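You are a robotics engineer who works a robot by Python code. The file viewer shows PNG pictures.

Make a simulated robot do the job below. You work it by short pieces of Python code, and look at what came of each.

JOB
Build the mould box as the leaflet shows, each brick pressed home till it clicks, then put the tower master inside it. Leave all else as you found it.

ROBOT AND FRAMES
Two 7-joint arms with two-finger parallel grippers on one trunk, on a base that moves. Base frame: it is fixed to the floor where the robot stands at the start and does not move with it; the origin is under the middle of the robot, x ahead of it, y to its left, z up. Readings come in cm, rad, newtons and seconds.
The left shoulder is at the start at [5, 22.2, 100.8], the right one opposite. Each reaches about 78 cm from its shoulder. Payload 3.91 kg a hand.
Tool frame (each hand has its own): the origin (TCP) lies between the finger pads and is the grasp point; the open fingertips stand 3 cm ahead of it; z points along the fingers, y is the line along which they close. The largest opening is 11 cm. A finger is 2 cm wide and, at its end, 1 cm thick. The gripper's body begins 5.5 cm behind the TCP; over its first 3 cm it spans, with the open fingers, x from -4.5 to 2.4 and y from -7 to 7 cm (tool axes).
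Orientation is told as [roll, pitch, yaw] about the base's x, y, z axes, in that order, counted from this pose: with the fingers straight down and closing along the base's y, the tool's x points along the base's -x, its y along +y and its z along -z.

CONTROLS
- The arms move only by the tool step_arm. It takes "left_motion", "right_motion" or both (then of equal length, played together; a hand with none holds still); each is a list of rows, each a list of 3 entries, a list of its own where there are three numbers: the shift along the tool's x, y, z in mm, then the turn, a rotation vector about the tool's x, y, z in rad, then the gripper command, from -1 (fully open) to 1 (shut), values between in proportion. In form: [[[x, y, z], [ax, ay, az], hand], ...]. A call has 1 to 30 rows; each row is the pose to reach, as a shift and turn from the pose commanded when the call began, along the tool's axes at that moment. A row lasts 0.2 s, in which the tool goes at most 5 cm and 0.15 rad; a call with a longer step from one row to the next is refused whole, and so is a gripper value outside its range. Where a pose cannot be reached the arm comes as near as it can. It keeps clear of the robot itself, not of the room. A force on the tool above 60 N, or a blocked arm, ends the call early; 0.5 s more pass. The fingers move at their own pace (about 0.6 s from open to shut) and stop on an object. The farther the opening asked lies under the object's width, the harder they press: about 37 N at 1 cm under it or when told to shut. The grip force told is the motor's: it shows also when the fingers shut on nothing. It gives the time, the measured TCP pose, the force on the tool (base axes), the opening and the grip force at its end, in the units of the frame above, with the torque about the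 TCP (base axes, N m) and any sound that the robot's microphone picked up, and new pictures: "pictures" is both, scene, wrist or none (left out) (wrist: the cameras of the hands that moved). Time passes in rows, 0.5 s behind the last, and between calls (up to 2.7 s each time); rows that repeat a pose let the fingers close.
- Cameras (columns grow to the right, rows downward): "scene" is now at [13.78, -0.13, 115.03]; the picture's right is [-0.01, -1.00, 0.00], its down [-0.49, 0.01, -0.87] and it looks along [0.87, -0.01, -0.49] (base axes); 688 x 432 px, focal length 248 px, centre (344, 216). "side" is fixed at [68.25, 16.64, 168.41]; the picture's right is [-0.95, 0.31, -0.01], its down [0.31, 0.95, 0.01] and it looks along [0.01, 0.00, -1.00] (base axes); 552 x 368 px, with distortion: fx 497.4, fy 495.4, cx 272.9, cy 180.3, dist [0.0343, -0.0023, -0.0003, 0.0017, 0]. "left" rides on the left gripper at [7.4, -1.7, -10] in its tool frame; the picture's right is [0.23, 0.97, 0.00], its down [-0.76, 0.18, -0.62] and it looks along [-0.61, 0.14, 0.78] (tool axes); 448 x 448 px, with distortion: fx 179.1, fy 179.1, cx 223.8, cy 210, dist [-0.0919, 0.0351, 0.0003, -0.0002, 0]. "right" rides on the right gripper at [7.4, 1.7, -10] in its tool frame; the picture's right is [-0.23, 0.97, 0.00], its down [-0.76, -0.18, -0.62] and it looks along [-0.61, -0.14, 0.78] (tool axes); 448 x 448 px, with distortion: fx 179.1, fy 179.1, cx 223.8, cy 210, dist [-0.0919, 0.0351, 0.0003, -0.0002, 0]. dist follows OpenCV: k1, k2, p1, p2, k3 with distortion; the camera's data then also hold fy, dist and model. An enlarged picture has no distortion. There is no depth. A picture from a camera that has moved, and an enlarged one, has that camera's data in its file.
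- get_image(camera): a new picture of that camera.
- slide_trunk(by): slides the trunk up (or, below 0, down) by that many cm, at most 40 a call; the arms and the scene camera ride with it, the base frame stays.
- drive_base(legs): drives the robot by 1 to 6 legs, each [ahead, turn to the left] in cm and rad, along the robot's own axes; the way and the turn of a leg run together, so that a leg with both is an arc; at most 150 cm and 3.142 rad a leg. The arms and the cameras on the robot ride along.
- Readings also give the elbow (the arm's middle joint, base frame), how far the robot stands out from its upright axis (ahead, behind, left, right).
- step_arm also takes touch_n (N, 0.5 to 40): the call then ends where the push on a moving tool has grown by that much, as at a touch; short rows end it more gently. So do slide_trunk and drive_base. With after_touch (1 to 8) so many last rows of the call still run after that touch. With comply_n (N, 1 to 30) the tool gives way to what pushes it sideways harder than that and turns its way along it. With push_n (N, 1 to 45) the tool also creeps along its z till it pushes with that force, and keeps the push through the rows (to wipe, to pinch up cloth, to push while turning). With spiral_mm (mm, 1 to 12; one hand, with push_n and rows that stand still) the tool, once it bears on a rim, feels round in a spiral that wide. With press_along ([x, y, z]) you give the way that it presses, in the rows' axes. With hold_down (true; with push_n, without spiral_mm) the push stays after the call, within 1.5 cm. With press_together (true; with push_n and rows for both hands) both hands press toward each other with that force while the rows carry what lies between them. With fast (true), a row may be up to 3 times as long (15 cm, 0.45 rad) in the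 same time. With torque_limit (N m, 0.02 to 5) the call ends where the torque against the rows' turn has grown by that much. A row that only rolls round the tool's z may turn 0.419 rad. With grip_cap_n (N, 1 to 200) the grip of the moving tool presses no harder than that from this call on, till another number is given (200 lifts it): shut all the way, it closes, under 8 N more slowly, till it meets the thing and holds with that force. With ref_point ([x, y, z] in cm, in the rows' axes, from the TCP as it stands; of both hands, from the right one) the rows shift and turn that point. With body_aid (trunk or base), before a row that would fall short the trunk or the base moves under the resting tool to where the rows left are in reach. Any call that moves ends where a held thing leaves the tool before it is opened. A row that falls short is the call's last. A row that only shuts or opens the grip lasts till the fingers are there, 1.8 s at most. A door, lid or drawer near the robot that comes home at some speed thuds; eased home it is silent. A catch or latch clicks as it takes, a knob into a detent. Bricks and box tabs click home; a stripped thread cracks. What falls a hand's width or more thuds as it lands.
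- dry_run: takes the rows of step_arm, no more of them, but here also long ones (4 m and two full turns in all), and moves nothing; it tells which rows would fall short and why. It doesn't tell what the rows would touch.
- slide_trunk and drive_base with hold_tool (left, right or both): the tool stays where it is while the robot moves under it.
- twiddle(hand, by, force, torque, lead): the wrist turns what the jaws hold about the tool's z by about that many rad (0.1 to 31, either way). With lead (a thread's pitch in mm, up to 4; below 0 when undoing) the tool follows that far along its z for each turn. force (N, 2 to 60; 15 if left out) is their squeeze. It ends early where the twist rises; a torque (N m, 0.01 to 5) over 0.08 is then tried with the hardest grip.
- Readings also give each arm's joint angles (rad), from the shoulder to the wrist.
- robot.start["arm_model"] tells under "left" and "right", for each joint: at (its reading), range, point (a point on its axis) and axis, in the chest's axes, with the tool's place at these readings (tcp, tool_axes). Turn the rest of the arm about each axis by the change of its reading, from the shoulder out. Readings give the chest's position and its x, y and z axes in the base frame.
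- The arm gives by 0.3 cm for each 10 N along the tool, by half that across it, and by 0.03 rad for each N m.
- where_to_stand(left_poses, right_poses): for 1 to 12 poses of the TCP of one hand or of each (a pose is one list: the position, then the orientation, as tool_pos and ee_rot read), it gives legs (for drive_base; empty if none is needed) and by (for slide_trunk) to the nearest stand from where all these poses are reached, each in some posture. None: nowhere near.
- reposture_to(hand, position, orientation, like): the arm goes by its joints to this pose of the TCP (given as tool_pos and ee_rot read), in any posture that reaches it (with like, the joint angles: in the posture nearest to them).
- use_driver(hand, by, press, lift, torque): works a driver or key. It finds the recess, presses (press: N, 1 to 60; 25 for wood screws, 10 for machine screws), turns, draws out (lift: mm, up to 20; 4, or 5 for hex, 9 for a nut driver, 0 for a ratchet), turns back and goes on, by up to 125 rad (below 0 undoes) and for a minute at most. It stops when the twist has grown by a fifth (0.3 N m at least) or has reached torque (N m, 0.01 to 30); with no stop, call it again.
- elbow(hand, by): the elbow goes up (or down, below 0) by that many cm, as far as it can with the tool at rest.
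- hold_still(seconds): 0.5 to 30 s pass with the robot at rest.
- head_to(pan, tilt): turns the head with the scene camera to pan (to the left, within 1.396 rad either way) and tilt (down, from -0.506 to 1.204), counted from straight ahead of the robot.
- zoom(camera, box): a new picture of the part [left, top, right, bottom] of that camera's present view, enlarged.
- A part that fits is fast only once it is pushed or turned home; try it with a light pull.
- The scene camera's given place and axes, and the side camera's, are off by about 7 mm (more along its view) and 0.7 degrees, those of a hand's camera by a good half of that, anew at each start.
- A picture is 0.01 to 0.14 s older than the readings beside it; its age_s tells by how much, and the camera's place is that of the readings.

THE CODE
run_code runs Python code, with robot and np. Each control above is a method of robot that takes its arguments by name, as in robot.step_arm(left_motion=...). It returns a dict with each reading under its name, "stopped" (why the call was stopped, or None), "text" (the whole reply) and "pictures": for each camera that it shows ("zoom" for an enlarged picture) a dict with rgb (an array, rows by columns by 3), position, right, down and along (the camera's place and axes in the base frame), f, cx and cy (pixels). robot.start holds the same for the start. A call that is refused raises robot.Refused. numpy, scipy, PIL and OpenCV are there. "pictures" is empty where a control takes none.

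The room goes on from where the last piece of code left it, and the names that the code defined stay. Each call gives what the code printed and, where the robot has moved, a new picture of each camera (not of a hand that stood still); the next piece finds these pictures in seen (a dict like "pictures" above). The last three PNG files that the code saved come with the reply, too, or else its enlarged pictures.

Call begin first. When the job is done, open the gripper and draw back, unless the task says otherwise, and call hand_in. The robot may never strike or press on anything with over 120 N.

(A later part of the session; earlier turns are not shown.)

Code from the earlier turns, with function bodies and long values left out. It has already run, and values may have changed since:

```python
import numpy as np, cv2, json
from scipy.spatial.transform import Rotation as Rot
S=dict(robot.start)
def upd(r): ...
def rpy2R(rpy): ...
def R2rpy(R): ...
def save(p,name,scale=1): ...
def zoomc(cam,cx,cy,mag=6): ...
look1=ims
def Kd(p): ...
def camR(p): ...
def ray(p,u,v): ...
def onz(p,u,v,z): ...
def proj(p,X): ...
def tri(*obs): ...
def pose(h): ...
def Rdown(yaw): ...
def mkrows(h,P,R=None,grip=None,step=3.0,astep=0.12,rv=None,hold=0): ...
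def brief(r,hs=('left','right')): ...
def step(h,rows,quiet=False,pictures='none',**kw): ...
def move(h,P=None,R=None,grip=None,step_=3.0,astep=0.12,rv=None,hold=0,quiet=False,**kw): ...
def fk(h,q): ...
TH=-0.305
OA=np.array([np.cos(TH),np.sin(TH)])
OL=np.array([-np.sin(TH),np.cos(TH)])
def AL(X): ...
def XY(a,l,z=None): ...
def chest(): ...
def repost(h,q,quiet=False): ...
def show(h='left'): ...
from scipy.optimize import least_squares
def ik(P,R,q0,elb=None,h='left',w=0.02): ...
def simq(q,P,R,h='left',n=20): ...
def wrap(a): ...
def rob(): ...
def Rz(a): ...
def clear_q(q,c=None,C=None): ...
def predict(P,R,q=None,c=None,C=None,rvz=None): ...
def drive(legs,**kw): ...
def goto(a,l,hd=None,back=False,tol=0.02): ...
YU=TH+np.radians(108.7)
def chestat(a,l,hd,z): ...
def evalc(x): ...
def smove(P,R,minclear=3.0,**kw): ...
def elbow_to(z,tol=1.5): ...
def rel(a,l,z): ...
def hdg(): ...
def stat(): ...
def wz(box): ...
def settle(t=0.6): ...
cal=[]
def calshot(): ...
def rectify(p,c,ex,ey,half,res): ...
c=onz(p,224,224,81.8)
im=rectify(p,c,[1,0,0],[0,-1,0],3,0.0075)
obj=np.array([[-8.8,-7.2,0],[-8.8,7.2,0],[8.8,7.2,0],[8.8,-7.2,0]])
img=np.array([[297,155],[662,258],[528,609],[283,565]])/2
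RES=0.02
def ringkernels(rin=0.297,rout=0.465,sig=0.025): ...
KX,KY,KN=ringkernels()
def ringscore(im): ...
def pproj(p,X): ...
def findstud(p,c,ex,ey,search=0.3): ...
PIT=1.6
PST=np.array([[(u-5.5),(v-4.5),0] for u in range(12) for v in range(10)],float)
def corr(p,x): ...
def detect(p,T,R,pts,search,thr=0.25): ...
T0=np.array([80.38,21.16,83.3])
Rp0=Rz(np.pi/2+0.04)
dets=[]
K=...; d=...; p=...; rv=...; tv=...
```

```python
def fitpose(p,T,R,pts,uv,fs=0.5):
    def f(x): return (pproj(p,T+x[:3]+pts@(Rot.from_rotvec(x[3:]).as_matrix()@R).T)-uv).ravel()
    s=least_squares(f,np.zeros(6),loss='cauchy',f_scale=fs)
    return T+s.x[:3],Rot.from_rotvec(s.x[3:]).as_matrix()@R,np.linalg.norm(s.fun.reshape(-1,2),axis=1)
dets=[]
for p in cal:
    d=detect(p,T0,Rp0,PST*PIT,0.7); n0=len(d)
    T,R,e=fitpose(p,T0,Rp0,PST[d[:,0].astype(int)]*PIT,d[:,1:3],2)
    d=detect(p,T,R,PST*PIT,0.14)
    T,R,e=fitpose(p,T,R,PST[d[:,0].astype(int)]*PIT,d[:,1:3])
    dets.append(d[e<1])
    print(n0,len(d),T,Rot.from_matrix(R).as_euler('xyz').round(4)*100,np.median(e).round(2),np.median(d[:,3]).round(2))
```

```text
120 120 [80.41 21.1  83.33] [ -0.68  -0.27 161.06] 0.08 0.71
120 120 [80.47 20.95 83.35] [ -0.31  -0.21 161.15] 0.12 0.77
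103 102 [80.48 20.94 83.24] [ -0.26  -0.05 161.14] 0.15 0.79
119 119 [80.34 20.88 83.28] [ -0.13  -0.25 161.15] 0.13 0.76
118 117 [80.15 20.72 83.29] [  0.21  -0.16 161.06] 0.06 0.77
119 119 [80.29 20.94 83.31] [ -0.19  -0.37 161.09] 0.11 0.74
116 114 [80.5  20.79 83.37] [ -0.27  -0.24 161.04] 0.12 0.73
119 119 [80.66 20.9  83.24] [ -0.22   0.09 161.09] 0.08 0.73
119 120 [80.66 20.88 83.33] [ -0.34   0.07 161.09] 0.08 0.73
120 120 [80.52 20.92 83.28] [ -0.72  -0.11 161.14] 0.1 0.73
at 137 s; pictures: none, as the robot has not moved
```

```python
np.set_printoptions(precision=3,suppress=True,linewidth=170)
obs=[]
for p,d in zip(cal,dets):
    T,R,e=fitpose(p,T0,Rp0,PST[d[:,0].astype(int)]*PIT,d[:,1:3])
    Rc=camR(p); obs.append((Rc.T@(T-p['position']),Rc.T@R))
def f(x,free=True):
    out=[]
    for p,(t,Rr) in zip(cal,obs):
        q=corr(p,x[:6]); Rc=camR(q)
        T=q['position']+Rc@t*(x[12] if free else 1); R=Rc@Rr
        out+=list((T-x[6:9])/0.04)+list(Rot.from_matrix(R@Rot.from_euler('xyz',x[9:12]).as_matrix().T).as_rotvec()/0.0015)
    out+=list(x[:3]/0.4)+list(x[3:6]/0.007)+list(x[9:11]/0.0002)+[(x[12]-1)/0.1]
    return np.array(out)
for free in (True,False):
    s=least_squares(f,np.r_[np.zeros(6),T0,0,0,1.61,1],args=(free,)); print(s.x.round(4)); 
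    print(np.sqrt(np.diag(np.linalg.inv(s.jac.T@s.jac))))
print(s.fun[:60].reshape(-1,6)*[.4,.4,.4,1.5,1.5,1.5])
HE=s.x[:6].copy(); PLT=s.x[6:9].copy(); PLY=s.x[11]
print(AL(PLT))
```

```text
[-0.028 -0.331  0.055  0.001  0.004  0.    80.448 20.731 82.968 -0.     0.     1.613  1.004]
[0.03  0.051 0.084 0.    0.002 0.002 0.02  0.021 0.095 0.    0.    0.003 0.004]
[-0.026 -0.331  0.099  0.001  0.004  0.    80.449 20.729 83.012 -0.     0.     1.613  1.   ]
[0.029 0.051 0.066 0.    0.002 0.002 0.02  0.021 0.081 0.    0.    0.003 0.1  ]
[[-0.617  1.275  0.198  0.814 -3.502 -0.447]
 [ 0.202 -0.165  0.455  0.07   0.162  0.445]
 [ 0.426 -0.198 -0.526 -1.641  0.669  0.34 ]
 [ 0.566 -0.149 -0.286 -1.161 -0.552  0.525]
 [-0.656 -0.199 -0.148 -1.559  0.002 -0.4  ]
 [-0.098  0.167  0.205  0.08   0.084 -0.67 ]
 [ 0.5   -0.768  0.13   0.314 -0.253  0.233]
 [ 0.105  0.259 -0.569 -0.334  1.308  0.351]
 [-0.092  0.672  0.317  1.502 -0.14  -0.136]
 [-0.337 -0.895  0.224  0.345 -3.034 -0.241]]
[42.387 28.367 83.012]
at 137 s; pictures: none, as the robot has not moved
```

```python
YU=PLY; YV=PLY-np.pi/2
def cw(box): return corr(wz(box),HE)
def leaveP():
    p=AL(S['left_tool_pos'])
    if p[2]<97: smove(XY(p[0],p[1],98),pose('left')[1],quiet=True)
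    smove(XY(46,8,102),Rdown(YU-0.3),quiet=True,step_=4)
    elbow_to(121.5)
    smove(rel(29.5,23,112),Rdown(hdg()+1.3),quiet=True,step_=4); elbow_to(124); stat()
def need(r):
    if r is not None and r['stopped']: raise RuntimeError(r['stopped'])
def PtoT(l,a=-31):
    need(goto(-35,-35,None,back=True))
    need(goto(-33,l-30,None,back=True))
    need(goto(a,l,-np.pi/2,back=True))
leaveP()
need(goto(-35,-35,None,back=True))
need(goto(-35,20,None,back=True)); stat()
r=upd(robot.head_to(pan=-1.39,tilt=0.6))
```

```text
AL tcp [ 47.709  -9.449 111.98 ] elbow [ 35.761  15.85  123.48 ] rob [ 19.079 -33.727   0.038] chest z 121.01 q [1.71, 1.162, -1.293, 2.351, -1.239, 1.812, -0.607] clear [10.924  7.437  6.466  0.162]
drive [[-54.09, 0.0]] -> [-35.554 -35.956   0.043] t 147.1 stop: None
drive [[0.0, -1.59]] -> [-35.861 -35.979  -1.542] t 151.3 stop: None
drive [[0.0, -0.04]] -> [-35.65  -36.049  -1.59 ] t 152.2 stop: None
drive [[-56.05, 0.0]] -> [-34.465  19.029  -1.588] t 155.4 stop: None
  AL tcp [-12.322 -10.945 111.95 ] elbow [ 13.862  -0.773 123.4  ] rob [-34.465  19.029  -1.588] chest z 120.99 q [1.709, 1.162, -1.293, 2.351, -1.241, 1.81, -0.607] clear [ 8.548 25.644 42.237  0.162]
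at 157 s; pictures: scene, right, left, side
```

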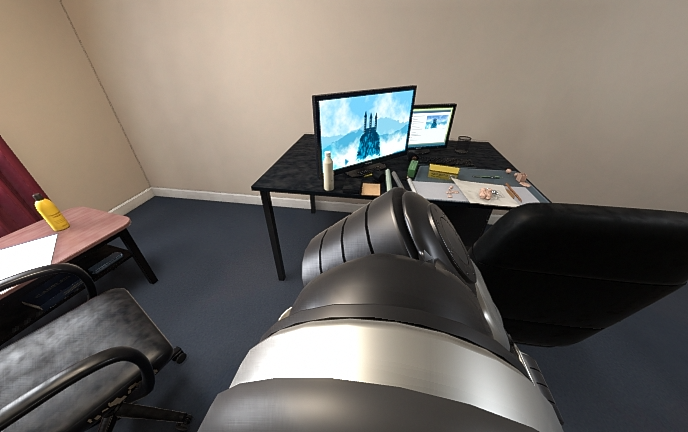

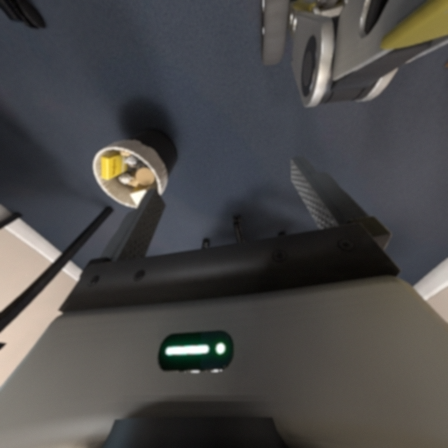

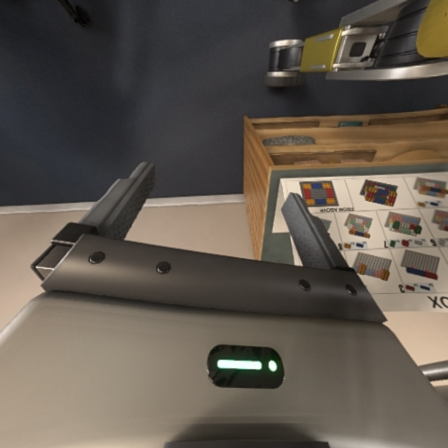

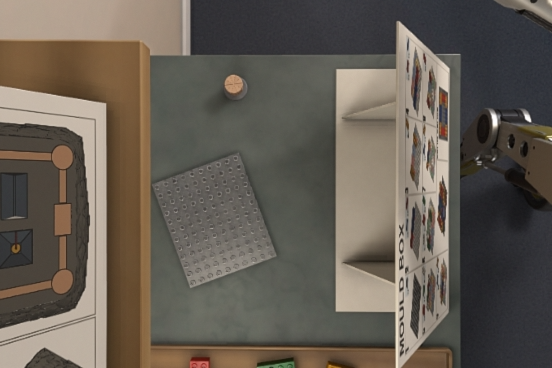

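```python
sc=seen['scene']
for uv in [(540,205),(688,215)]: print(AL(onz(sc,*uv,105)),AL(onz(sc,*uv,115)))
X,e=tri((sc,525,210),(look1[2],105,262)); print(AL(X),e)
r=upd(robot.head_to(pan=0.9,tilt=0.8))
need(goto(-32,92,-np.pi/2,back=True)); stat()
smove(XY(12,74,112),Rdown(TH+0.0),step_=4); stat()
smove(XY(30,74,110),Rdown(TH+0.0),step_=4); stat()
settle(); tr0=cw([74,0,374,300]); save(tr0,'a.png',2)
```

```text
[-97.645  49.355 105.   ] [-79.41   37.113 115.   ]
[-98.205  78.234 105.   ] [-79.779  56.159 115.   ]
[-85.613  39.31  110.388] [0.2, 0.2]
drive [[-72.96, 0.0]] -> [-33.134  89.061  -1.605] t 163.8 stop: None
  AL tcp [-10.516  59.079 111.92 ] elbow [ 15.525  69.07  123.76 ] rob [-33.134  89.061  -1.605] chest z 121.03 q [1.709, 1.162, -1.293, 2.351, -1.241, 1.81, -0.607] clear [21.791 21.006 40.742  0.162]
Traceback (most recent call last):
  File "code35", line 7, in <module>
    smove(XY(12,74,112),Rdown(TH+0.0),step_=4); stat()
    ~~~~~^^^^^^^^^^^^^^^^^^^^^^^^^^^^^^^^^^^^^
  File "code27", line 6, in smove
    raise RuntimeError(f'unsafe move: clear {cl} err {err:.2f} q {q}')
RuntimeError: unsafe move: clear [19.846 19.005 37.054 -0.028] err 0.00 q [ 1.806  2.247 -1.248  2.334 -1.314  2.035 -1.416]
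at 164 s; pictures: scene, right, left, side
```

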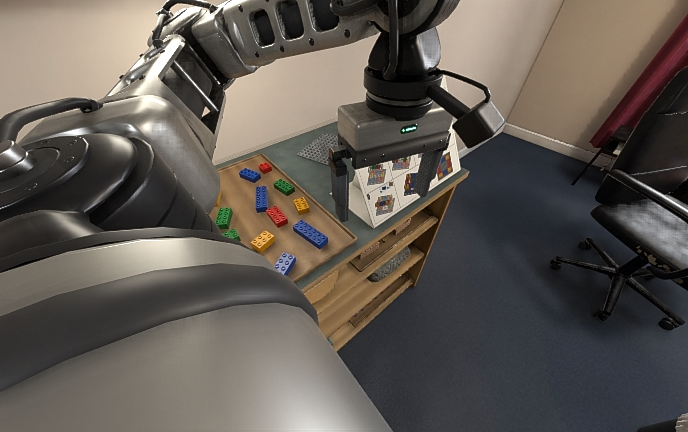

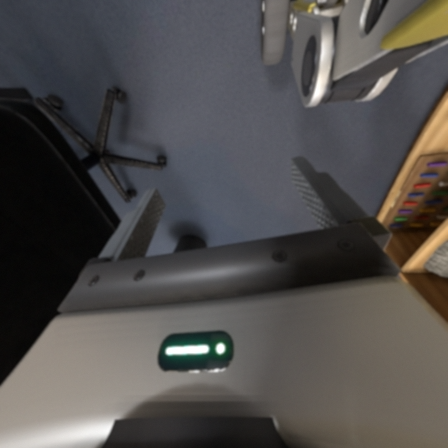

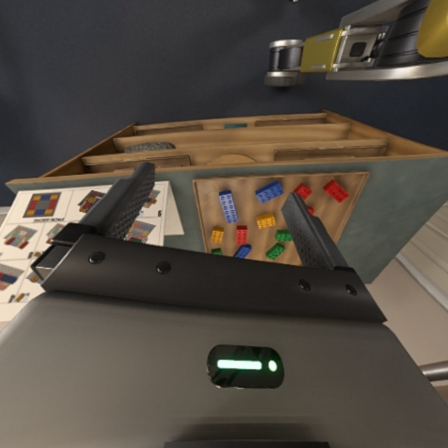

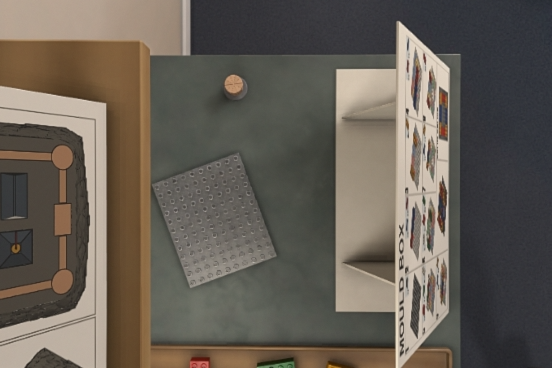

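```python
smove(XY(10,72,106),Rdown(TH+0.0),step_=4); elbow_to(128); stat()
smove(XY(26,73,108),Rdown(TH+0.0),step_=4); stat()
settle(); tr0=cw([64,0,384,300]); 
smove(XY(40,73,106),Rdown(TH+0.0),step_=4); stat()
settle(); tr1=cw([64,0,384,300]); 
cT=XY(29,73,84.4); eA=np.r_[OA,0]; eL=np.r_[OL,0]
save(np.hstack([rectify(p,cT,-eL,-eA,29,0.07) for p in (tr0,tr1)]),'a.png')
```

```text
t=165.8 L pos [50.37, 68.63, 108.91] rot [0.003, 0.002, -0.465] F [0.4, -0.7, -0.1] T [-0.01, -0.01, -0.03] w 11.0 g 0.0 | stop: None left hand out of reach, approached as far as the arm can: row 4 (row 4: joint 4 at its end (1 is at the shoulder); short by 2.6 cm and 0.035 rad) stops so far: 1
  AL tcp [ -0.682  65.037 108.91 ] elbow [ 17.886  87.08  127.53 ] rob [-33.126  89.105  -1.605] chest z 120.87 q [0.808, 1.868, -0.552, 2.506, -1.223, 1.569, -0.955] clear [19.027 16.52  37.884  0.007]
t=169.5 L pos [78.22, 68.29, 108.46] rot [-0.002, 0.006, -0.301] F [-0.2, 0.8, 0.4] T [0.0, -0.01, 0.02] w 11.0 g 0.1 | stop: None stops so far: 1
  AL tcp [ 25.979  73.063 108.46 ] elbow [ 12.758  98.507 131.57 ] rob [-33.126  89.105  -1.605] chest z 120.88 q [1.023, 2.318, -1.218, 1.836, -1.229, 1.415, -1.981] clear [22.761  9.967 30.034  0.248]
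t=171.4 L pos [91.5, 63.81, 105.84] rot [-0.002, 0.003, -0.307] F [-0.4, -0.7, 0.1] T [0.0, -0.01, 0.0] w 11.0 g 0.1 | stop: None stops so far: 1
  AL tcp [ 39.991  72.778 105.84 ] elbow [ 17.56   90.678 127.44 ] rob [-33.126  89.105  -1.605] chest z 120.88 q [0.965, 1.991, -1.253, 1.112, -1.248, 1.461, -2.405] clear [28.18   6.928 16.176  0.546]
at 172 s; pictures: scene, left, side, a.png
```

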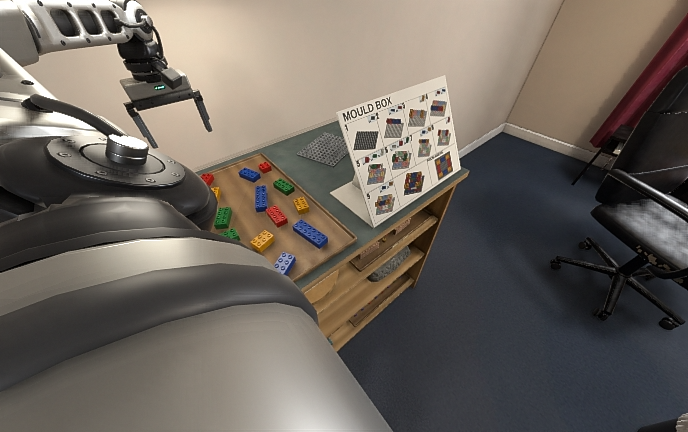

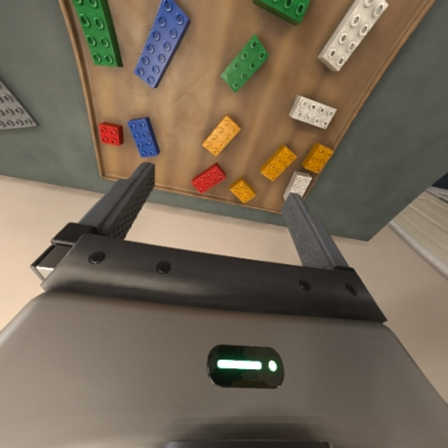

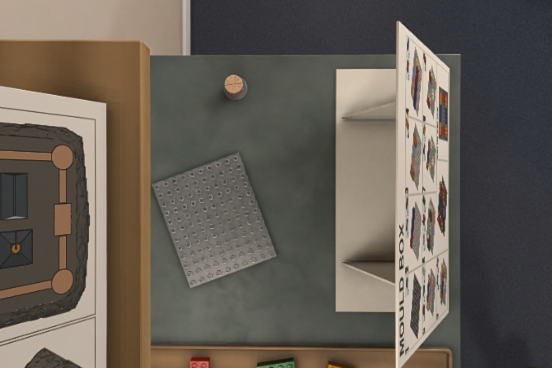

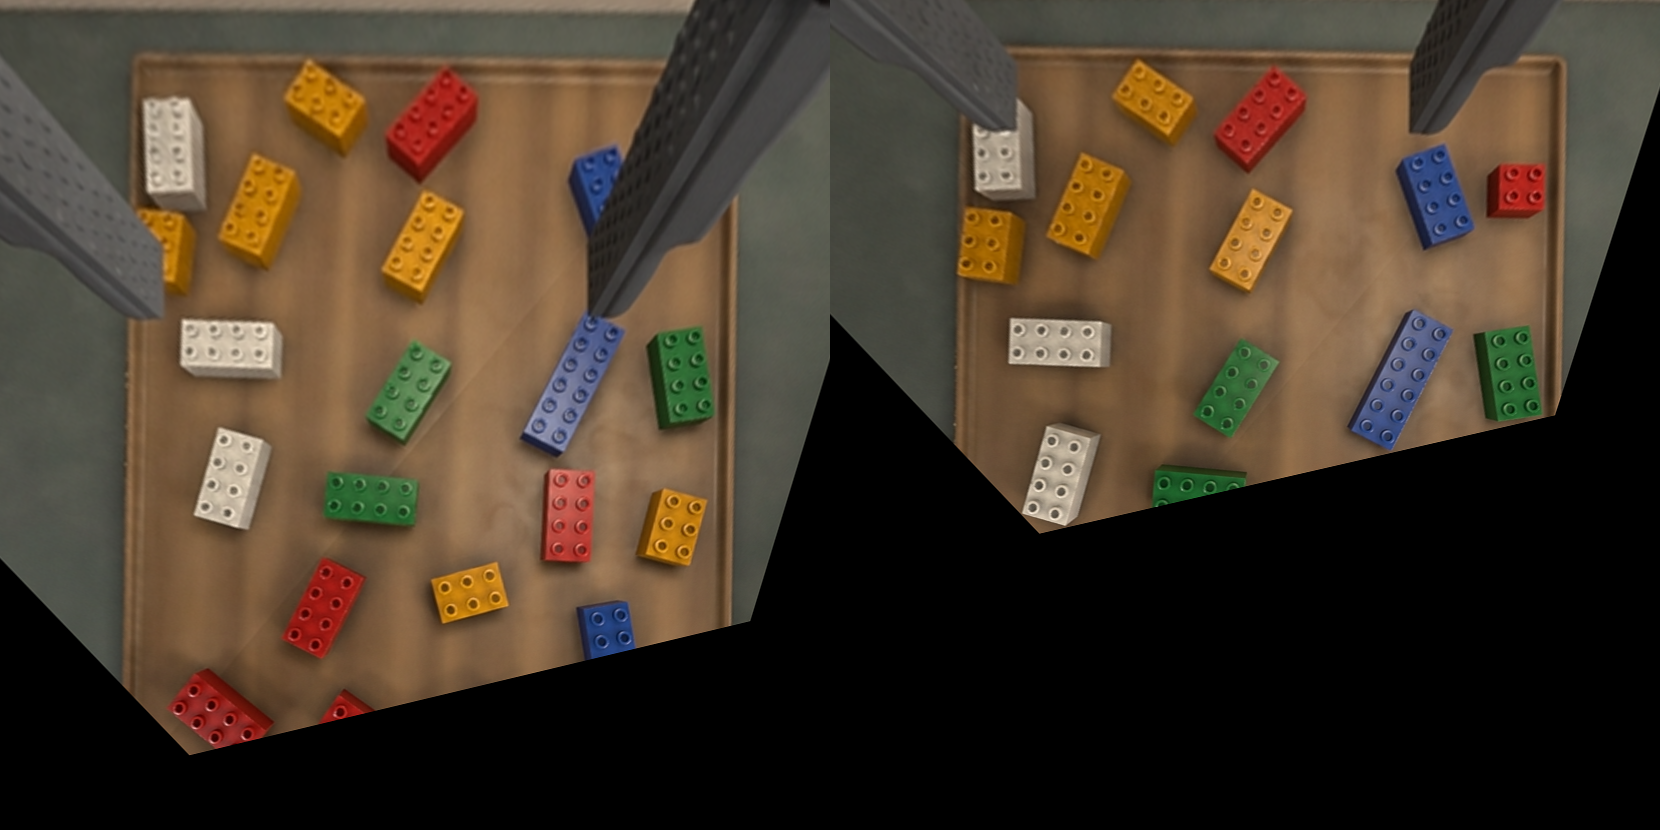

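```python
def smove(P,R,minclear=3.0,**kw):
    q,cl=predict(P,R)
    c,C=chest(); err=np.linalg.norm(c+C@fk('left',q)[0]-np.array(P))
    if cl[:3].min()<minclear or cl[3]<0.02 or err>0.3:
        raise RuntimeError(f'unsafe move: clear {cl} err {err:.2f} q {q}')
    r=move('left',P,R,**kw)
    if (r['stopped'] and not kw.get('touch_n')) or 'out of reach' in r['text']: raise RuntimeError(str(r['stopped'])+r['text'][-300:])
    return r
def studs(n,m=2): return np.array([[(i-(n-1)/2)*PIT,(j-(m-1)/2)*PIT,0] for i in range(n) for j in range(m)])
def fit4(p,T,yaw,pts,uv,zprior=None):
    def f(x):
        e=(pproj(p,x[:3]+pts@Rz(x[3]).T)-uv).ravel()
        return e if zprior is None else np.r_[e,(x[2]-zprior)/0.02]
    s=least_squares(f,np.r_[T,yaw],loss='soft_l1',f_scale=0.5)
    return s.x[:3],s.x[3],np.linalg.norm(s.fun[:2*len(pts)].reshape(-1,2),axis=1)
from scipy.ndimage import map_coordinates
def locate(p,c,n,yaws=None,rng_=0.75,zprior=None):
    half=7.0; sc=ringscore(rectify(p,c,[1,0,0],[0,1,0],half,RES)); sc=cv2.GaussianBlur(np.maximum(sc,0)**2,(0,0),2.5)
    g=np.arange(-rng_,rng_+1e-6,0.05); DX,DY=np.meshgrid(g,g); best=(-1,)
    for y in (np.arange(0,np.pi,0.025) if yaws is None else yaws):
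        s=studs(n)@Rz(y).T
        v=sum(map_coordinates(sc,[(DY+k[1]+half)/RES,(DX+k[0]+half)/RES],order=1) for k in s)
        i=v.argmax()
        if v.flat[i]>best[0]: best=(v.flat[i],DX.flat[i],DY.flat[i],y)
    T=np.array(c)+[best[1],best[2],0]; yaw=best[3]
    for srch in (0.24,0.12):
        d=detect(p,T,Rz(yaw),studs(n),srch,0.3)
        if len(d)<3: return T,yaw,len(d),9.9
        T,yaw,e=fit4(p,T,yaw,studs(n)[d[:,0].astype(int)],d[:,1:3],zprior)
    return T,yaw,len(d),float(np.sqrt((e**2).mean()))
smove(XY(16,73,106),Rdown(TH+0.0),step_=4); stat()
settle(); tr2=cw([64,0,384,300])
TB=[('white',4,47.8,90.2),('yellow',3,51,79.4),('red',4,50.1,71.7),('yellow',4,43.8,84.1),('yellow',4,41.3,72.3),('yellow',3,41,91.1),('blue',4,44.5,59.4),('red',2,45,53.5),('white',4,34.1,86.2),('green',4,31,73.3),('blue',6,31.4,61.7),('green',4,31.9,54),('white',4,24.7,86.2),('green',4,23.1,75.9),('red',4,22,62),('yellow',3,21.2,54.5),('red',4,15.4,79.4),('yellow',3,16.5,69.1)]
for i,(col,n,a,l) in enumerate(TB):
    T,yaw,k,e=locate(tr1 if a>30 else tr0,XY(a,l,84.8),n); print(i,col,n,AL(T),round(np.degrees(yaw-TH),1),k,round(e,2))
save(rectify(tr2,XY(29,73,84.8),-eL,-eA,29,0.07),'a.png')
```

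```text
t=173.8 L pos [68.37, 71.33, 106.13] rot [0.004, -0.007, -0.3] F [0.1, 0.9, 0.0] T [0.05, -0.02, -0.02] w 11.0 g 0.0 | stop: None stops so far: 1
  AL tcp [ 15.67   73.005 106.13 ] elbow [ 10.677 100.62  132.14 ] rob [-33.126  89.105  -1.605] chest z 121.01 q [1.037, 2.414, -1.23, 2.257, -1.29, 1.306, -1.662] clear [20.458 19.716 40.291  0.152]
0 white 4 [47.894 90.295 84.968] 182.5 4 0.07
1 yellow 3 [51.207 79.42  84.898] 55.3 6 0.12
2 red 4 [50.056 71.926 84.825] 138.3 8 0.12
3 yellow 4 [43.788 84.175 84.887] 157.1 8 0.06
4 yellow 4 [41.315 72.57  84.767] 151.9 8 0.08
5 yellow 3 [40.935 91.124 84.991] 173.1 6 0.06
6 blue 4 [44.532 59.385 84.714] 19.4 8 0.06
7 red 2 [44.905 53.673 84.947] 89.3 4 0.07
8 white 4 [34.05  86.262 84.847] 87.9 8 0.07
9 green 4 [30.87  73.603 84.906] 147.8 8 0.11
10 blue 6 [31.442 61.94  84.805] 152.7 12 0.16
11 green 4 [31.9   54.113 84.661] 188.4 8 0.08
12 white 4 [24.61  86.028 84.88 ] 164.5 8 0.07
13 green 4 [23.187 76.091 84.9  ] 85.0 8 0.09
14 red 4 [21.973 62.118 84.942] 176.9 8 0.13
15 yellow 3 [21.16  54.708 84.843] 164.9 6 0.03
16 red 4 [15.484 79.47  84.9  ] 153.1 8 0.08
17 yellow 3 [16.568 69.154 84.917] 105.0 6 0.04
at 174 s; pictures: scene, left, side, a.png
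```

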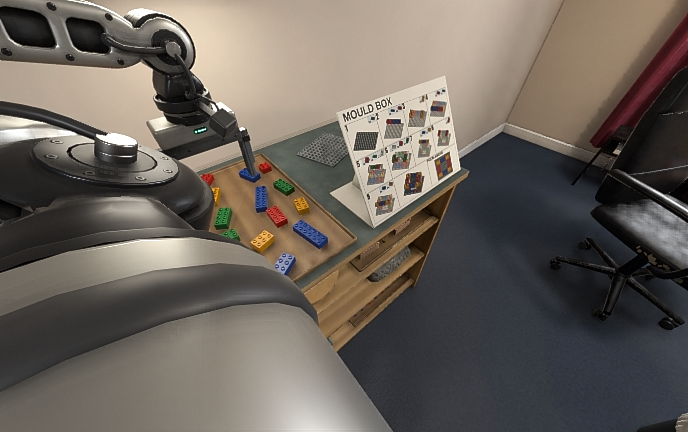

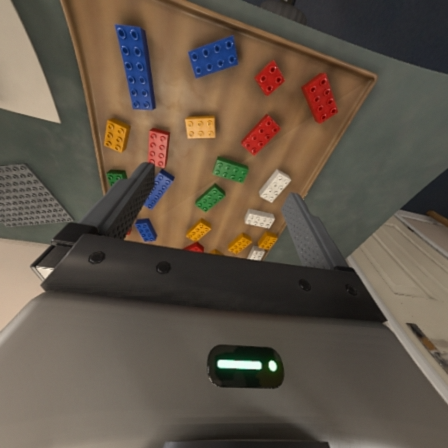

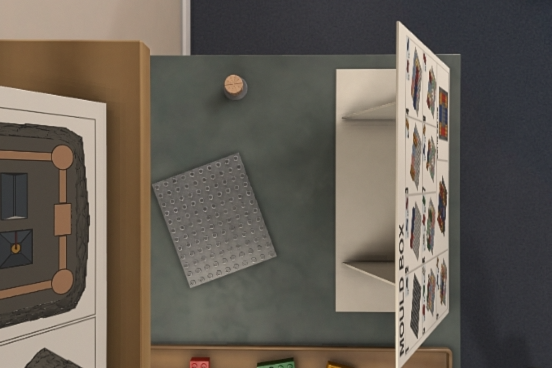

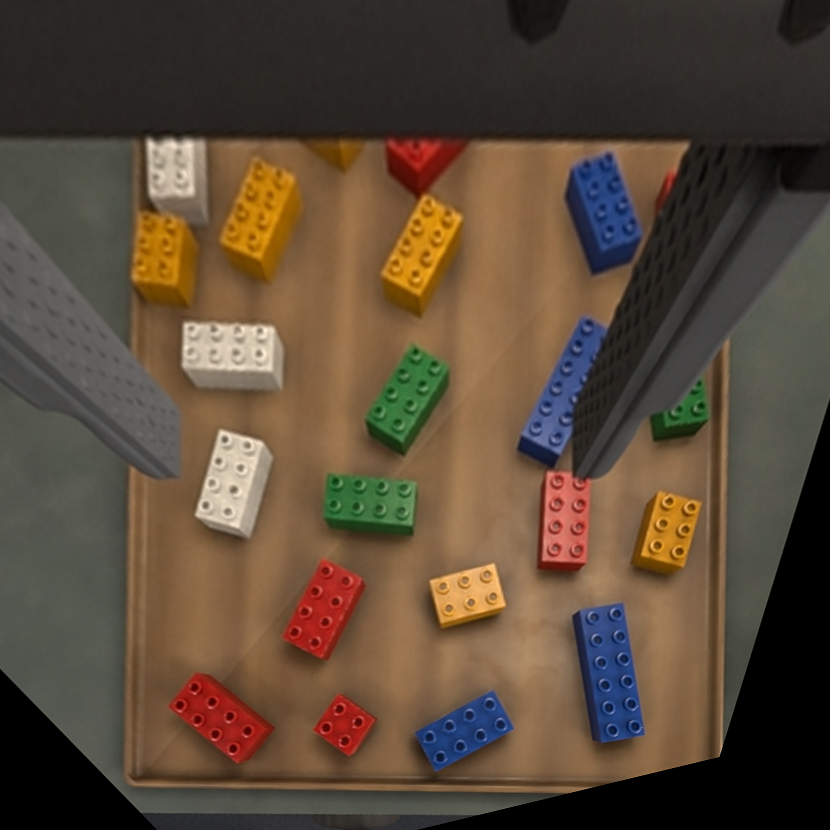

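```python
TB+=[('blue',6,11,59.2),('red',4,7.8,86.8),('red',2,7.3,77.9),('blue',4,6.8,69.6)]
BR=[]
for i,(col,n,a,l) in enumerate(TB):
    T,yaw,k,e=locate(tr1 if a>30 else (tr0 if a>14 else tr2),XY(a,l,84.88),n,zprior=84.88)
    BR.append(dict(col=col,n=n,T=T,yaw=yaw,on=True))
    if i>17: print(i,col,n,AL(T),round(np.degrees(yaw-TH),1),k,round(e,2))
PY=PLY-np.pi; HB=1.92; HS=0.45
# colour, u0,u1,v0,v1, course
PLAN=[('red',1,5,7,9,1),('blue',5,11,7,9,1),('yellow',1,3,3,7,1),('yellow',9,11,3,7,1),('blue',1,7,1,3,1),('red',7,11,1,3,1),
('white',1,3,5,9,2),('green',3,7,7,9,2),('red',7,9,7,9,2),('white',9,11,5,9,2),
('green',1,3,1,5,2),('red',3,5,1,3,2),('white',5,9,1,3,2),('green',9,11,1,5,2),
('yellow',1,4,7,9,3),('blue',4,8,7,9,3),('yellow',8,11,7,9,3),('red',1,3,3,7,3),('red',9,11,3,7,3),
('yellow',1,4,1,3,3),('blue',4,8,1,3,3),('yellow',8,11,1,3,3)]
def gcmd(w): return float(1-w/5.5)
def fingerclear(i,G,ty,w):
    # least gap between the open fingers and the other bricks on the tray
    Rt=Rz(ty)[:2,:2]; pts=np.array([[x,s*(w/2+t)] for x in (-1,0,1) for s in(-1,1) for t in (0,0.6,1.25)])@Rt.T+G[:2]
    best=(99,None)
    for j,b in enumerate(BR):
        if j==i or not b['on']: continue
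        q=np.abs((pts-b['T'][:2])@Rz(b['yaw'])[:2,:2])-[b['n']*0.8,1.6]
        d=np.linalg.norm(np.maximum(q,0),axis=1).min()
        if d<best[0]: best=(round(d,2),j)
    al=np.array([AL(x) for x in pts])
    return best,al.min(0),al.max(0)
def above(i,length=False,off=0.0,w=None,z=93):
    b=BR[i]; w=w or ((b['n']*1.6 if length else 3.2)+1.8)
    opts=[]
    for k in range(-3,4):
        ty=b['yaw']+k*np.pi+(np.pi/2 if length else 0)
        dy=ty-S['left_ee_rot'][2]; 
        q7=S['left_joint angles'][6]+wrap(dy)
        if abs(dy)>np.pi: continue
        G=b['T']+off*np.array([np.cos(ty),np.sin(ty),0]); 
        q,cl=predict([G[0],G[1],z],Rdown(ty)); opts.append((abs(q[6]+0.9)+(10 if cl[3]<0.05 else 0),ty,G,q))
    _,ty,G,q=min(opts,key=lambda x:x[0])
    print('finger gap',fingerclear(i,G,ty,w))
    smove([G[0],G[1],z],Rdown(ty),grip=gcmd(w),step_=4,astep=0.14,quiet=True); settle()
    p=cw([149,70,299,220])
    T,yaw,k,e=locate(p,b['T'],b['n'],yaws=b['yaw']+np.arange(-0.1,0.11,0.025))
    print('relocated',T-b['T'],round(yaw-b['yaw'],4),k,round(e,2),'z',T[2])
    assert k>=b['n']*2-2 and e<0.6
    ty+=yaw-b['yaw']; b['T'],b['yaw']=T,yaw
    return p,T+off*np.array([np.cos(ty),np.sin(ty),0]),ty
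p,G,ty=above(16); stat(); save(p,'a.png')
```

```text
18 blue 6 [11.014 59.049 84.879] 189.2 12 0.14
19 red 4 [ 7.789 87.036 84.88 ] 50.8 8 0.06
20 red 2 [ 7.302 78.063 84.88 ] 54.6 4 0.1
21 blue 4 [ 6.895 69.493 84.88 ] 118.5 8 0.04
finger gap ((np.float64(3.84), 20), array([12.897, 75.678]), array([18.068, 83.273]))
relocated [0.059 0.118 0.05 ] 0.0012 8 0.24 z 84.93035328998232
  AL tcp [15.601 79.42  92.87 ] elbow [ 11.314 101.261 130.16 ] rob [-33.126  89.105  -1.605] chest z 120.83 q [1.086, 2.403, -1.829, 2.283, -1.679, 0.895, -2.147] clear [26.96  21.929 40.565  0.163]
at 176 s; pictures: scene, left, side, a.png
```

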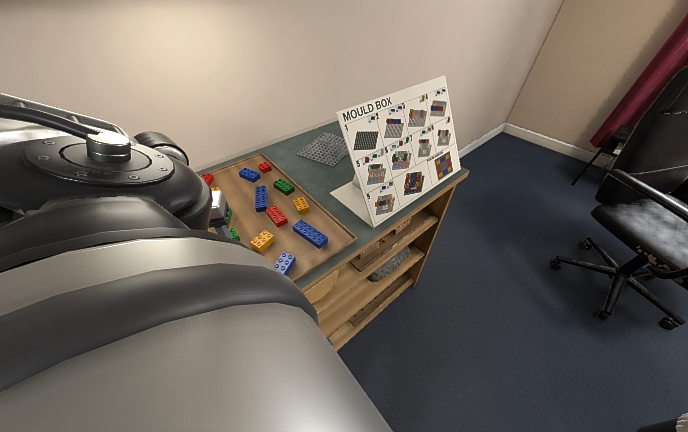

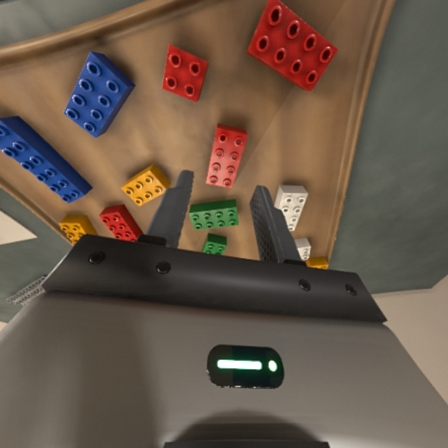

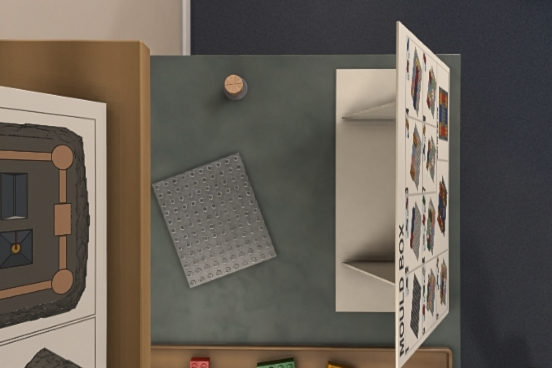

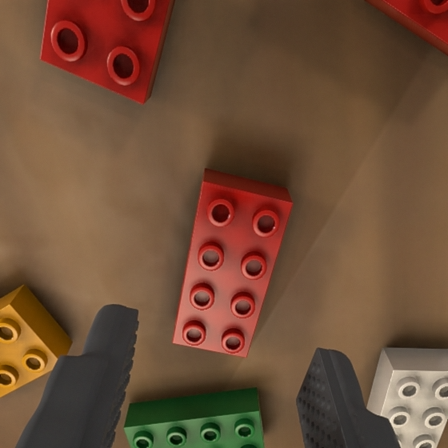

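```python
ZG=84.9-HS-HB+0.8+3
def held(n,p=None,guess=None):
    if p is None: p=cw([174,125,294,245])
    P,R=p['tcp']
    if guess is None: guess=(np.array([0,0,3+0.8-HB-HS]),np.diag([1.,-1,-1]))
    T=P+R@guess[0]; Rb=R@guess[1]; pts=studs(*n) if isinstance(n,tuple) else studs(n)
    for srch in (0.4,0.14):
        d=detect(p,T,Rb,pts,srch,0.3); m=pts[d[:,0].astype(int)]
        R00=R@guess[1]
        def f(x):
            return np.r_[(pproj(p,x[:3]+m@(R00@Rot.from_rotvec(x[3:]).as_matrix()).T)-d[:,1:3]).ravel(),x[3:5]/0.05]
        s=least_squares(f,np.r_[T,Rot.from_matrix(R00.T@Rb).as_rotvec()],loss='soft_l1',f_scale=0.5)
        T=s.x[:3]; Rb=R00@Rot.from_rotvec(s.x[3:]).as_matrix()
    e=np.sqrt((s.fun[:-2]**2).mean())
    print('held: pos in tool',R.T@(T-P),'rot',s.x[3:],'studs',len(d),'rms',round(e,2))
    return R.T@(T-P),R.T@Rb,p
def grab(G,ty):
    smove([G[0],G[1],89.2],Rdown(ty),quiet=True); 
    r=smove([G[0],G[1],ZG],Rdown(ty),step_=0.6,touch_n=6,quiet=True,hold=1)
    if r['stopped']: raise RuntimeError('touch on the way down')
    e=np.array([G[0],G[1],ZG])-pose('left')[0]
    if np.linalg.norm(e)>0.08: move('left',[G[0],G[1],ZG],Rdown(ty),quiet=True,hold=1)
    r=step('left',[[[0,0,0],[0,0,0],1.0]]*3)
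grab(G,ty)
smove(pose('left')[0]+[0,0,6],pose('left')[1]); settle()
hp,hR,p=held(4); save(p,'a.png',2)
```

```text
t=180.2 L pos [70.15, 77.87, 86.31] rot [-0.001, 0.002, -0.776] F [0.3, 0.1, 0.4] T [0.02, -0.03, 0.03] w 3.05 g 37.1 | stop: None stops so far: 1
t=181.3 L pos [70.3, 77.58, 92.17] rot [0.001, 0.002, -0.776] F [-0.7, -0.8, -0.5] T [-0.01, 0.03, -0.03] w 3.05 g 36.8 | stop: None stops so far: 1
held: pos in tool [-0.07  -0.099  1.564] rot [ 0.005  0.011 -0.   ] studs 8 rms 0.66
at 182 s; pictures: scene, left, side, a.png
```

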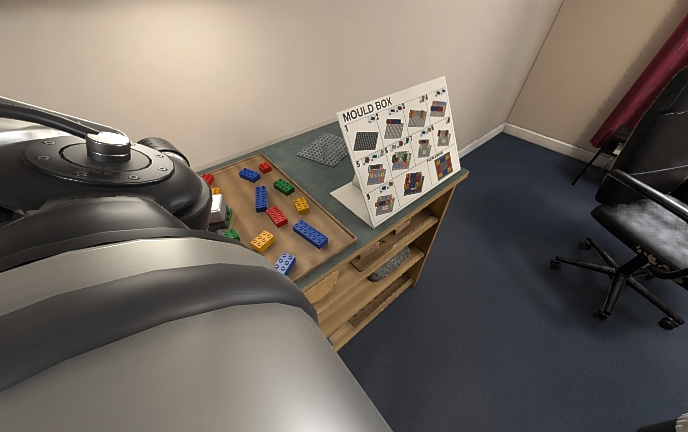

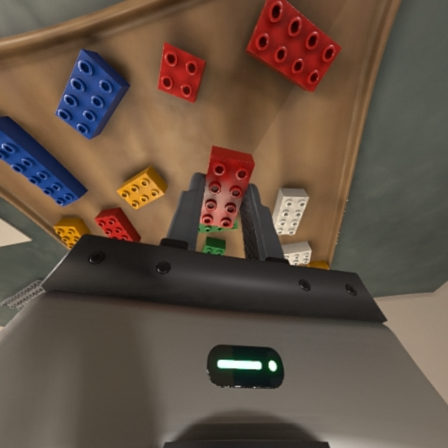

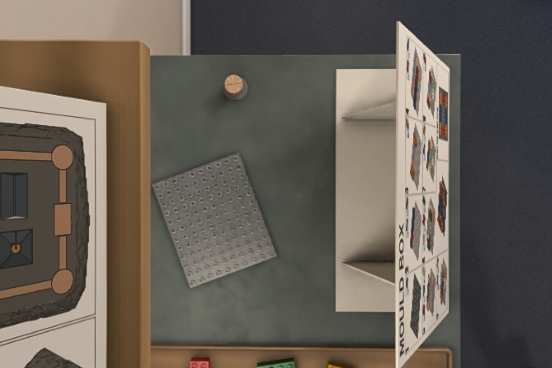

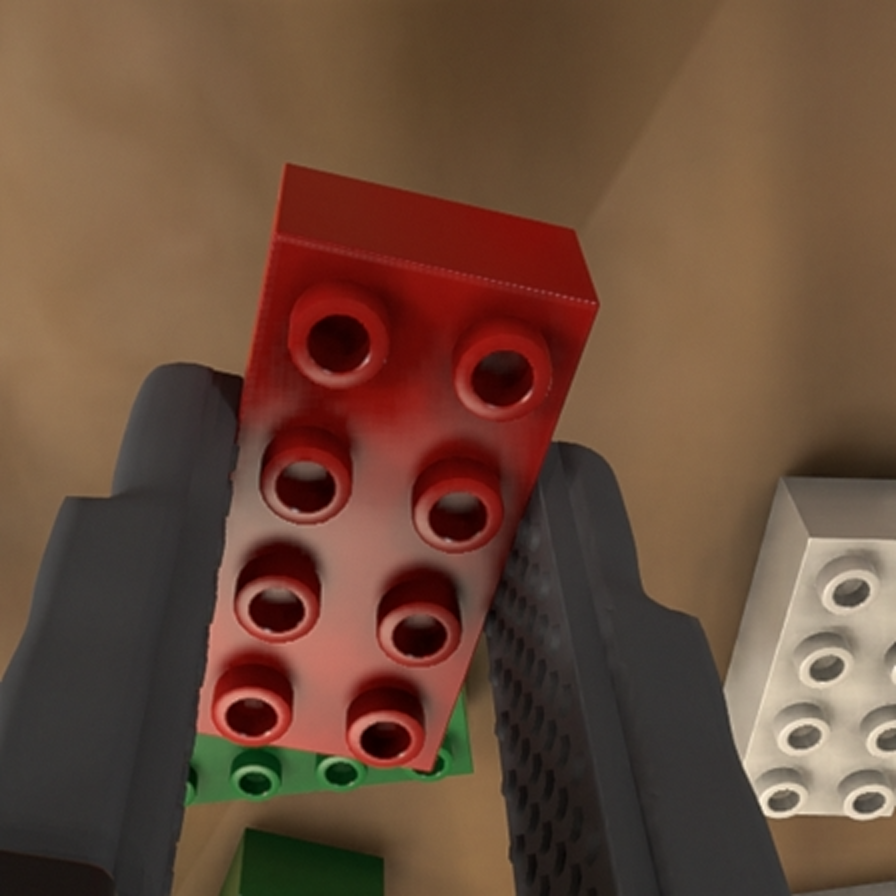

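```python
def drawbrick(im,p,T,R,n,m=2,sc=2,col=(0,255,255),gap=0.01,rings=True):
    a,b=n*0.8-gap,m*0.8-gap
    def P(X): return np.round((pproj(p,T+np.array(X)@R.T)+0.5)*sc*16-8).astype(np.int32)
    for z in (-HS,-HS-HB):
        cv2.polylines(im,[P([[a,b,z],[-a,b,z],[-a,-b,z],[a,-b,z]])],True,col,1,cv2.LINE_AA,4)
    for x in(a,-a):
        for y in(b,-b): cv2.polylines(im,[P([[x,y,-HS],[x,y,-HS-HB]])],False,col,1,cv2.LINE_AA,4)
    if rings: drawrings(im,p,T+studs(n,m)@R.T,R,sc,col)
def drawrings(im,p,C,R,sc=2,col=(0,255,255)):
    t=np.linspace(0,2*np.pi,24)
    for c in C:
        for r in (0.297,):
            X=c+np.c_[r*np.cos(t),r*np.sin(t),0*t]@R.T
            cv2.polylines(im,[np.round((pproj(p,X)+0.5)*sc*16-8).astype(np.int32)],True,col,1,cv2.LINE_AA,4)
def up(p,sc=2): return cv2.resize(p['rgb'],None,fx=sc,fy=sc,interpolation=cv2.INTER_CUBIC)
im=up(p,3); P,R=p['tcp']; drawbrick(im,p,P+R@hp,R@hR,4,sc=3); save(im[150:1250,200:1100],'a.png')
```

```text
at 182 s; pictures: a.png
```

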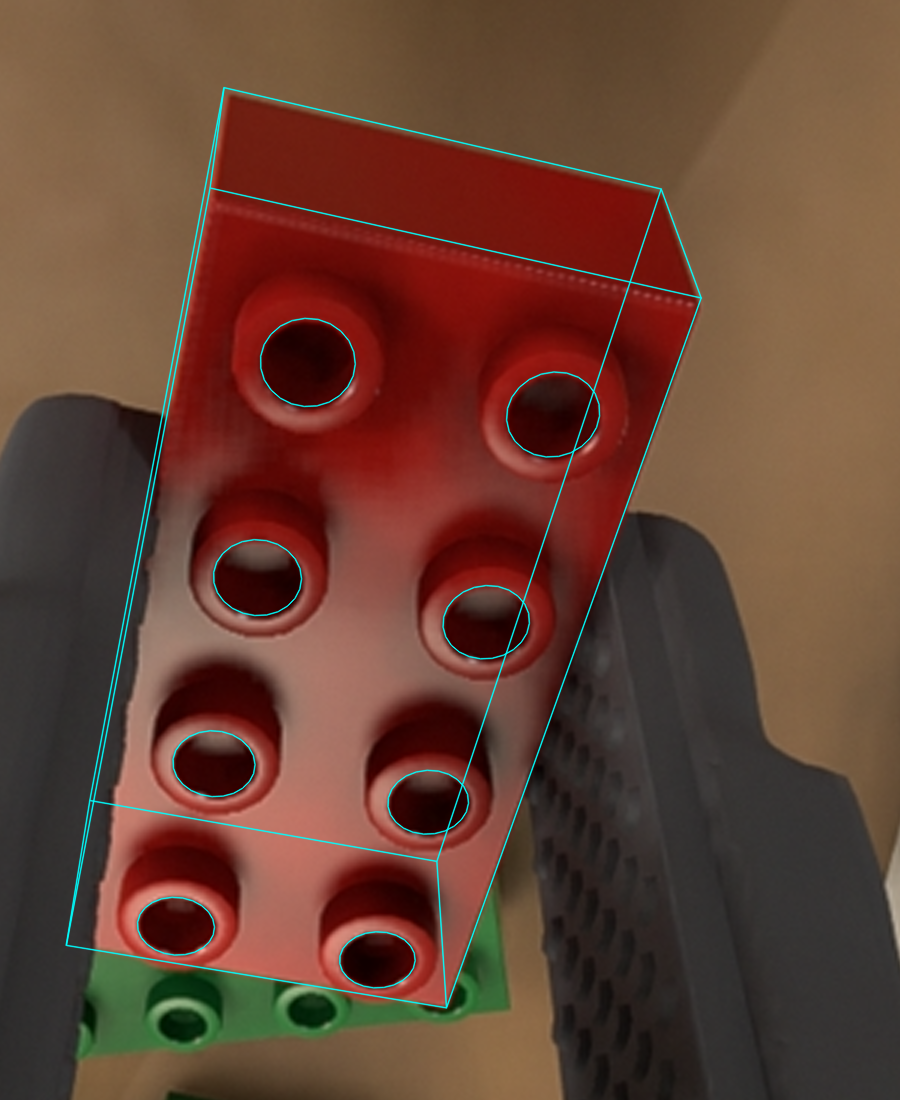

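```python
def trymoves(seqs):
    # first of several waypoint lists that is predicted to be clear
    c,C=chest()
    for seq in seqs:
        q=np.array(S['left_joint angles']); ok=True
        for P,R in seq:
            q,cl=predict(P,R,q)
            if cl[:3].min()<4 or cl[3]<0.06 or np.linalg.norm(c+C@fk('left',q)[0]-np.array(P))>0.3: ok=False;break
        if ok:
            for P,R in seq: smove(P,R,quiet=True,step_=4.5,astep=0.14)
            return
    raise RuntimeError(f'no clear way {cl} {q}')
def leaveT():
    P,R=pose('left')
    if P[2]<96: smove([P[0],P[1],97],R,quiet=True)
    y=S['left_ee_rot'][2]; y1=hdg()+1.3; ym=y1+wrap(y-y1)/2
    trymoves([[(rel(a,l,z),Rdown(ym)),(rel(29.5,23,112),Rdown(y1))] for a,l,z in ((29,42,106),(32,42,108),(26,48,110),(34,36,112),(30,45,116))])
    elbow_to(124)
    if abs(S['chest position'][2]-121)>1: upd(robot.slide_trunk(by=121-S['chest position'][2]))
    stat()
def TtoP(lp=-35):
    need(goto(-35,20)); need(goto(-35,lp)); need(goto(20,lp,0))
def enterP():
    smove(XY(46,8,102),Rdown(YU-0.3),quiet=True,step_=4); elbow_to(128)
BR[16]['on']=False
leaveT(); TtoP(); stat(); enterP(); stat()
```

```text
Traceback (most recent call last):
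  File "code41", line 27, in <module>
    leaveT(); TtoP(); stat(); enterP(); stat()
    ~~~~~~^^
  File "code41", line 18, in leaveT
    trymoves([[(rel(a,l,z),Rdown(ym)),(rel(29.5,23,112),Rdown(y1))] for a,l,z in ((29,42,106),(32,42,108),(26,48,110),(34,36,112),(30,45,116))])
    ~~~~~~~~^^^^^^^^^^^^^^^^^^^^^^^^^^^^^^^^^^^^^^^^^^^^^^^^^^^^^^^^^^^^^^^^^^^^^^^^^^^^^^^^^^^^^^^^^^^^^^^^^^^^^^^^^^^^^^^^^^^^^^^^^^^^^^^^^^^^
  File "code41", line 13, in trymoves
    raise RuntimeError(f'no clear way {cl} {q}')
RuntimeError: no clear way [10.15  16.997 37.035 -0.215] [ 1.074  0.894 -0.551  2.342 -1.352  2.222 -0.483]
at 183 s; pictures: scene, left, side
```

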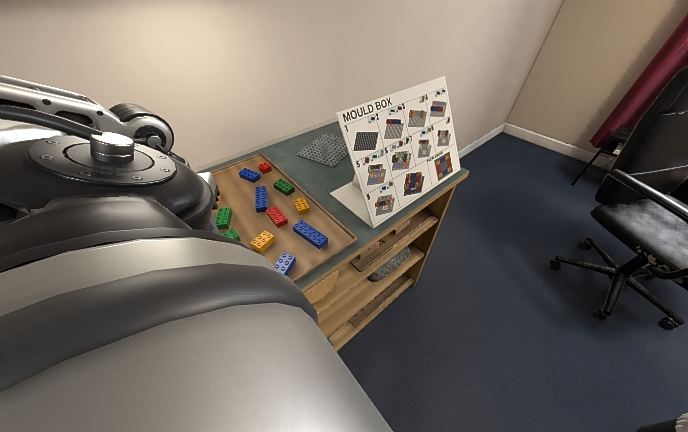

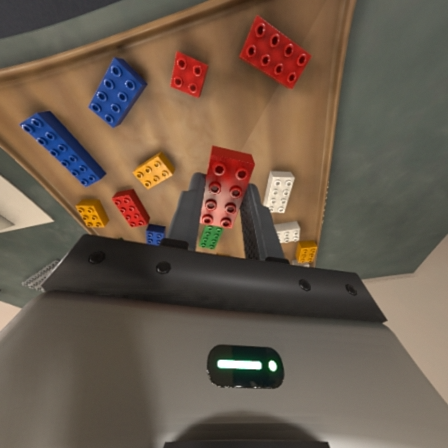

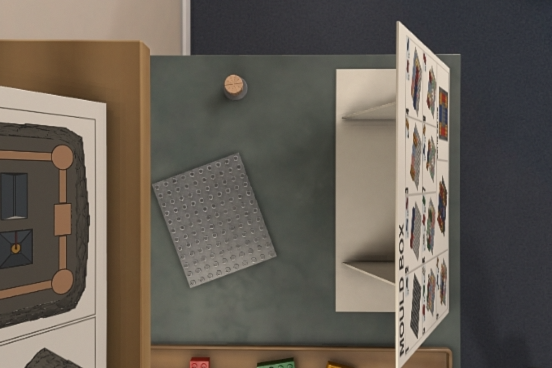

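```python
QC=np.array([1.76,1.162,-1.345,2.345,-1.235,1.80,-0.61])
def jmove(q,minclear=5):
    q0=np.array(S['left_joint angles']); c,C=chest()
    qs=[q0+(q-q0)*t for t in np.linspace(0,1,15)]
    cl=np.min([clear_q(x) for x in qs],0); zmin=min((c+C@fk('left',x)[0])[2] for x in qs)
    if cl[:3].min()<minclear or zmin<95: raise RuntimeError(f'unsafe {cl} {zmin}')
    r=repost('left',q,quiet=True)
    if r['stopped']: raise RuntimeError(r['stopped'])
    return r
def leaveT():
    P,R=pose('left')
    if P[2]<99:
        a=AL(P); smove(XY(min(a[0],38),a[1],100),R,quiet=True) if P[2]>90 else 1/0
    if abs(S['chest position'][2]-121)>1: upd(robot.slide_trunk(by=121-S['chest position'][2]))
    jmove(QC); stat()
leaveT(); TtoP(); stat(); enterP(); stat()
```

```text
Traceback (most recent call last):
  File "code42", line 17, in <module>
    leaveT(); TtoP(); stat(); enterP(); stat()
    ~~~~~~^^
  File "code42", line 14, in leaveT
    a=AL(P); smove(XY(min(a[0],38),a[1],100),R,quiet=True) if P[2]>90 else 1/0
             ~~~~~^^^^^^^^^^^^^^^^^^^^^^^^^^^^^^^^^^^^^^^^
  File "code37", line 6, in smove
    raise RuntimeError(f'unsafe move: clear {cl} err {err:.2f} q {q}')
RuntimeError: unsafe move: clear [27.224 22.894 40.408 -0.004] err 0.00 q [ 1.055  2.57  -1.581  2.335 -1.444  1.066 -2.282]
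at 183 s; pictures: none, as the robot has not moved
```

```python
def leaveT():
    P,R=pose('left'); assert P[2]>90
    if P[2]<99:
        a=AL(P); rl=rob()[1]
        trymoves([[(XY(aa,ll,100),R)] for aa,ll in ((min(a[0],38),a[1]),(np.clip(a[0],18,38),max(min(a[1],rl-20),60)),(28,max(rl-20,62)),(30,a[1]))])
    if abs(S['chest position'][2]-121)>1: upd(robot.slide_trunk(by=121-S['chest position'][2]))
    jmove(QC); stat()
leaveT(); TtoP(); stat(); enterP(); stat()
```

```text
AL tcp [-10.481  59.132 112.13 ] elbow [ 15.655  69.624 123.94 ] rob [-33.126  89.105  -1.605] chest z 120.99 q [1.768, 1.168, -1.349, 2.349, -1.23, 1.796, -0.611] clear [22.316 20.413 40.428  0.164]
drive [[69.13, 0.0]] -> [-34.687  22.167  -1.602] t 190.3 stop: None
drive [[0.0, 0.03]] -> [-34.905  21.826  -1.571] t 191.1 stop: None
drive [[56.83, 0.0]] -> [-35.26  -34.689  -1.579] t 194.6 stop: None
drive [[0.0, 1.54]] -> [-34.994 -34.637  -0.038] t 198.6 stop: None
drive [[0.0, 0.03]] -> [-35.248 -34.728  -0.015] t 199.4 stop: None
drive [[55.25, 0.0]] -> [ 19.84  -35.312  -0.012] t 202.7 stop: None
  AL tcp [ 49.692 -12.683 112.05 ] elbow [ 38.693  13.031 123.77 ] rob [ 19.84  -35.312  -0.012] chest z 120.84 q [1.765, 1.169, -1.349, 2.349, -1.234, 1.796, -0.613] clear [12.931  7.75   4.561  0.164]
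  AL tcp [ 46.096   8.064 101.94 ] elbow [ 19.01   15.011 127.43 ] rob [ 19.89  -35.307  -0.012] chest z 120.63 q [0.885, 1.962, -1.044, 2.215, -1.442, 1.33, -1.21] clear [9.962 8.908 7.877 0.298]
at 206 s; pictures: scene, right, left, side
```

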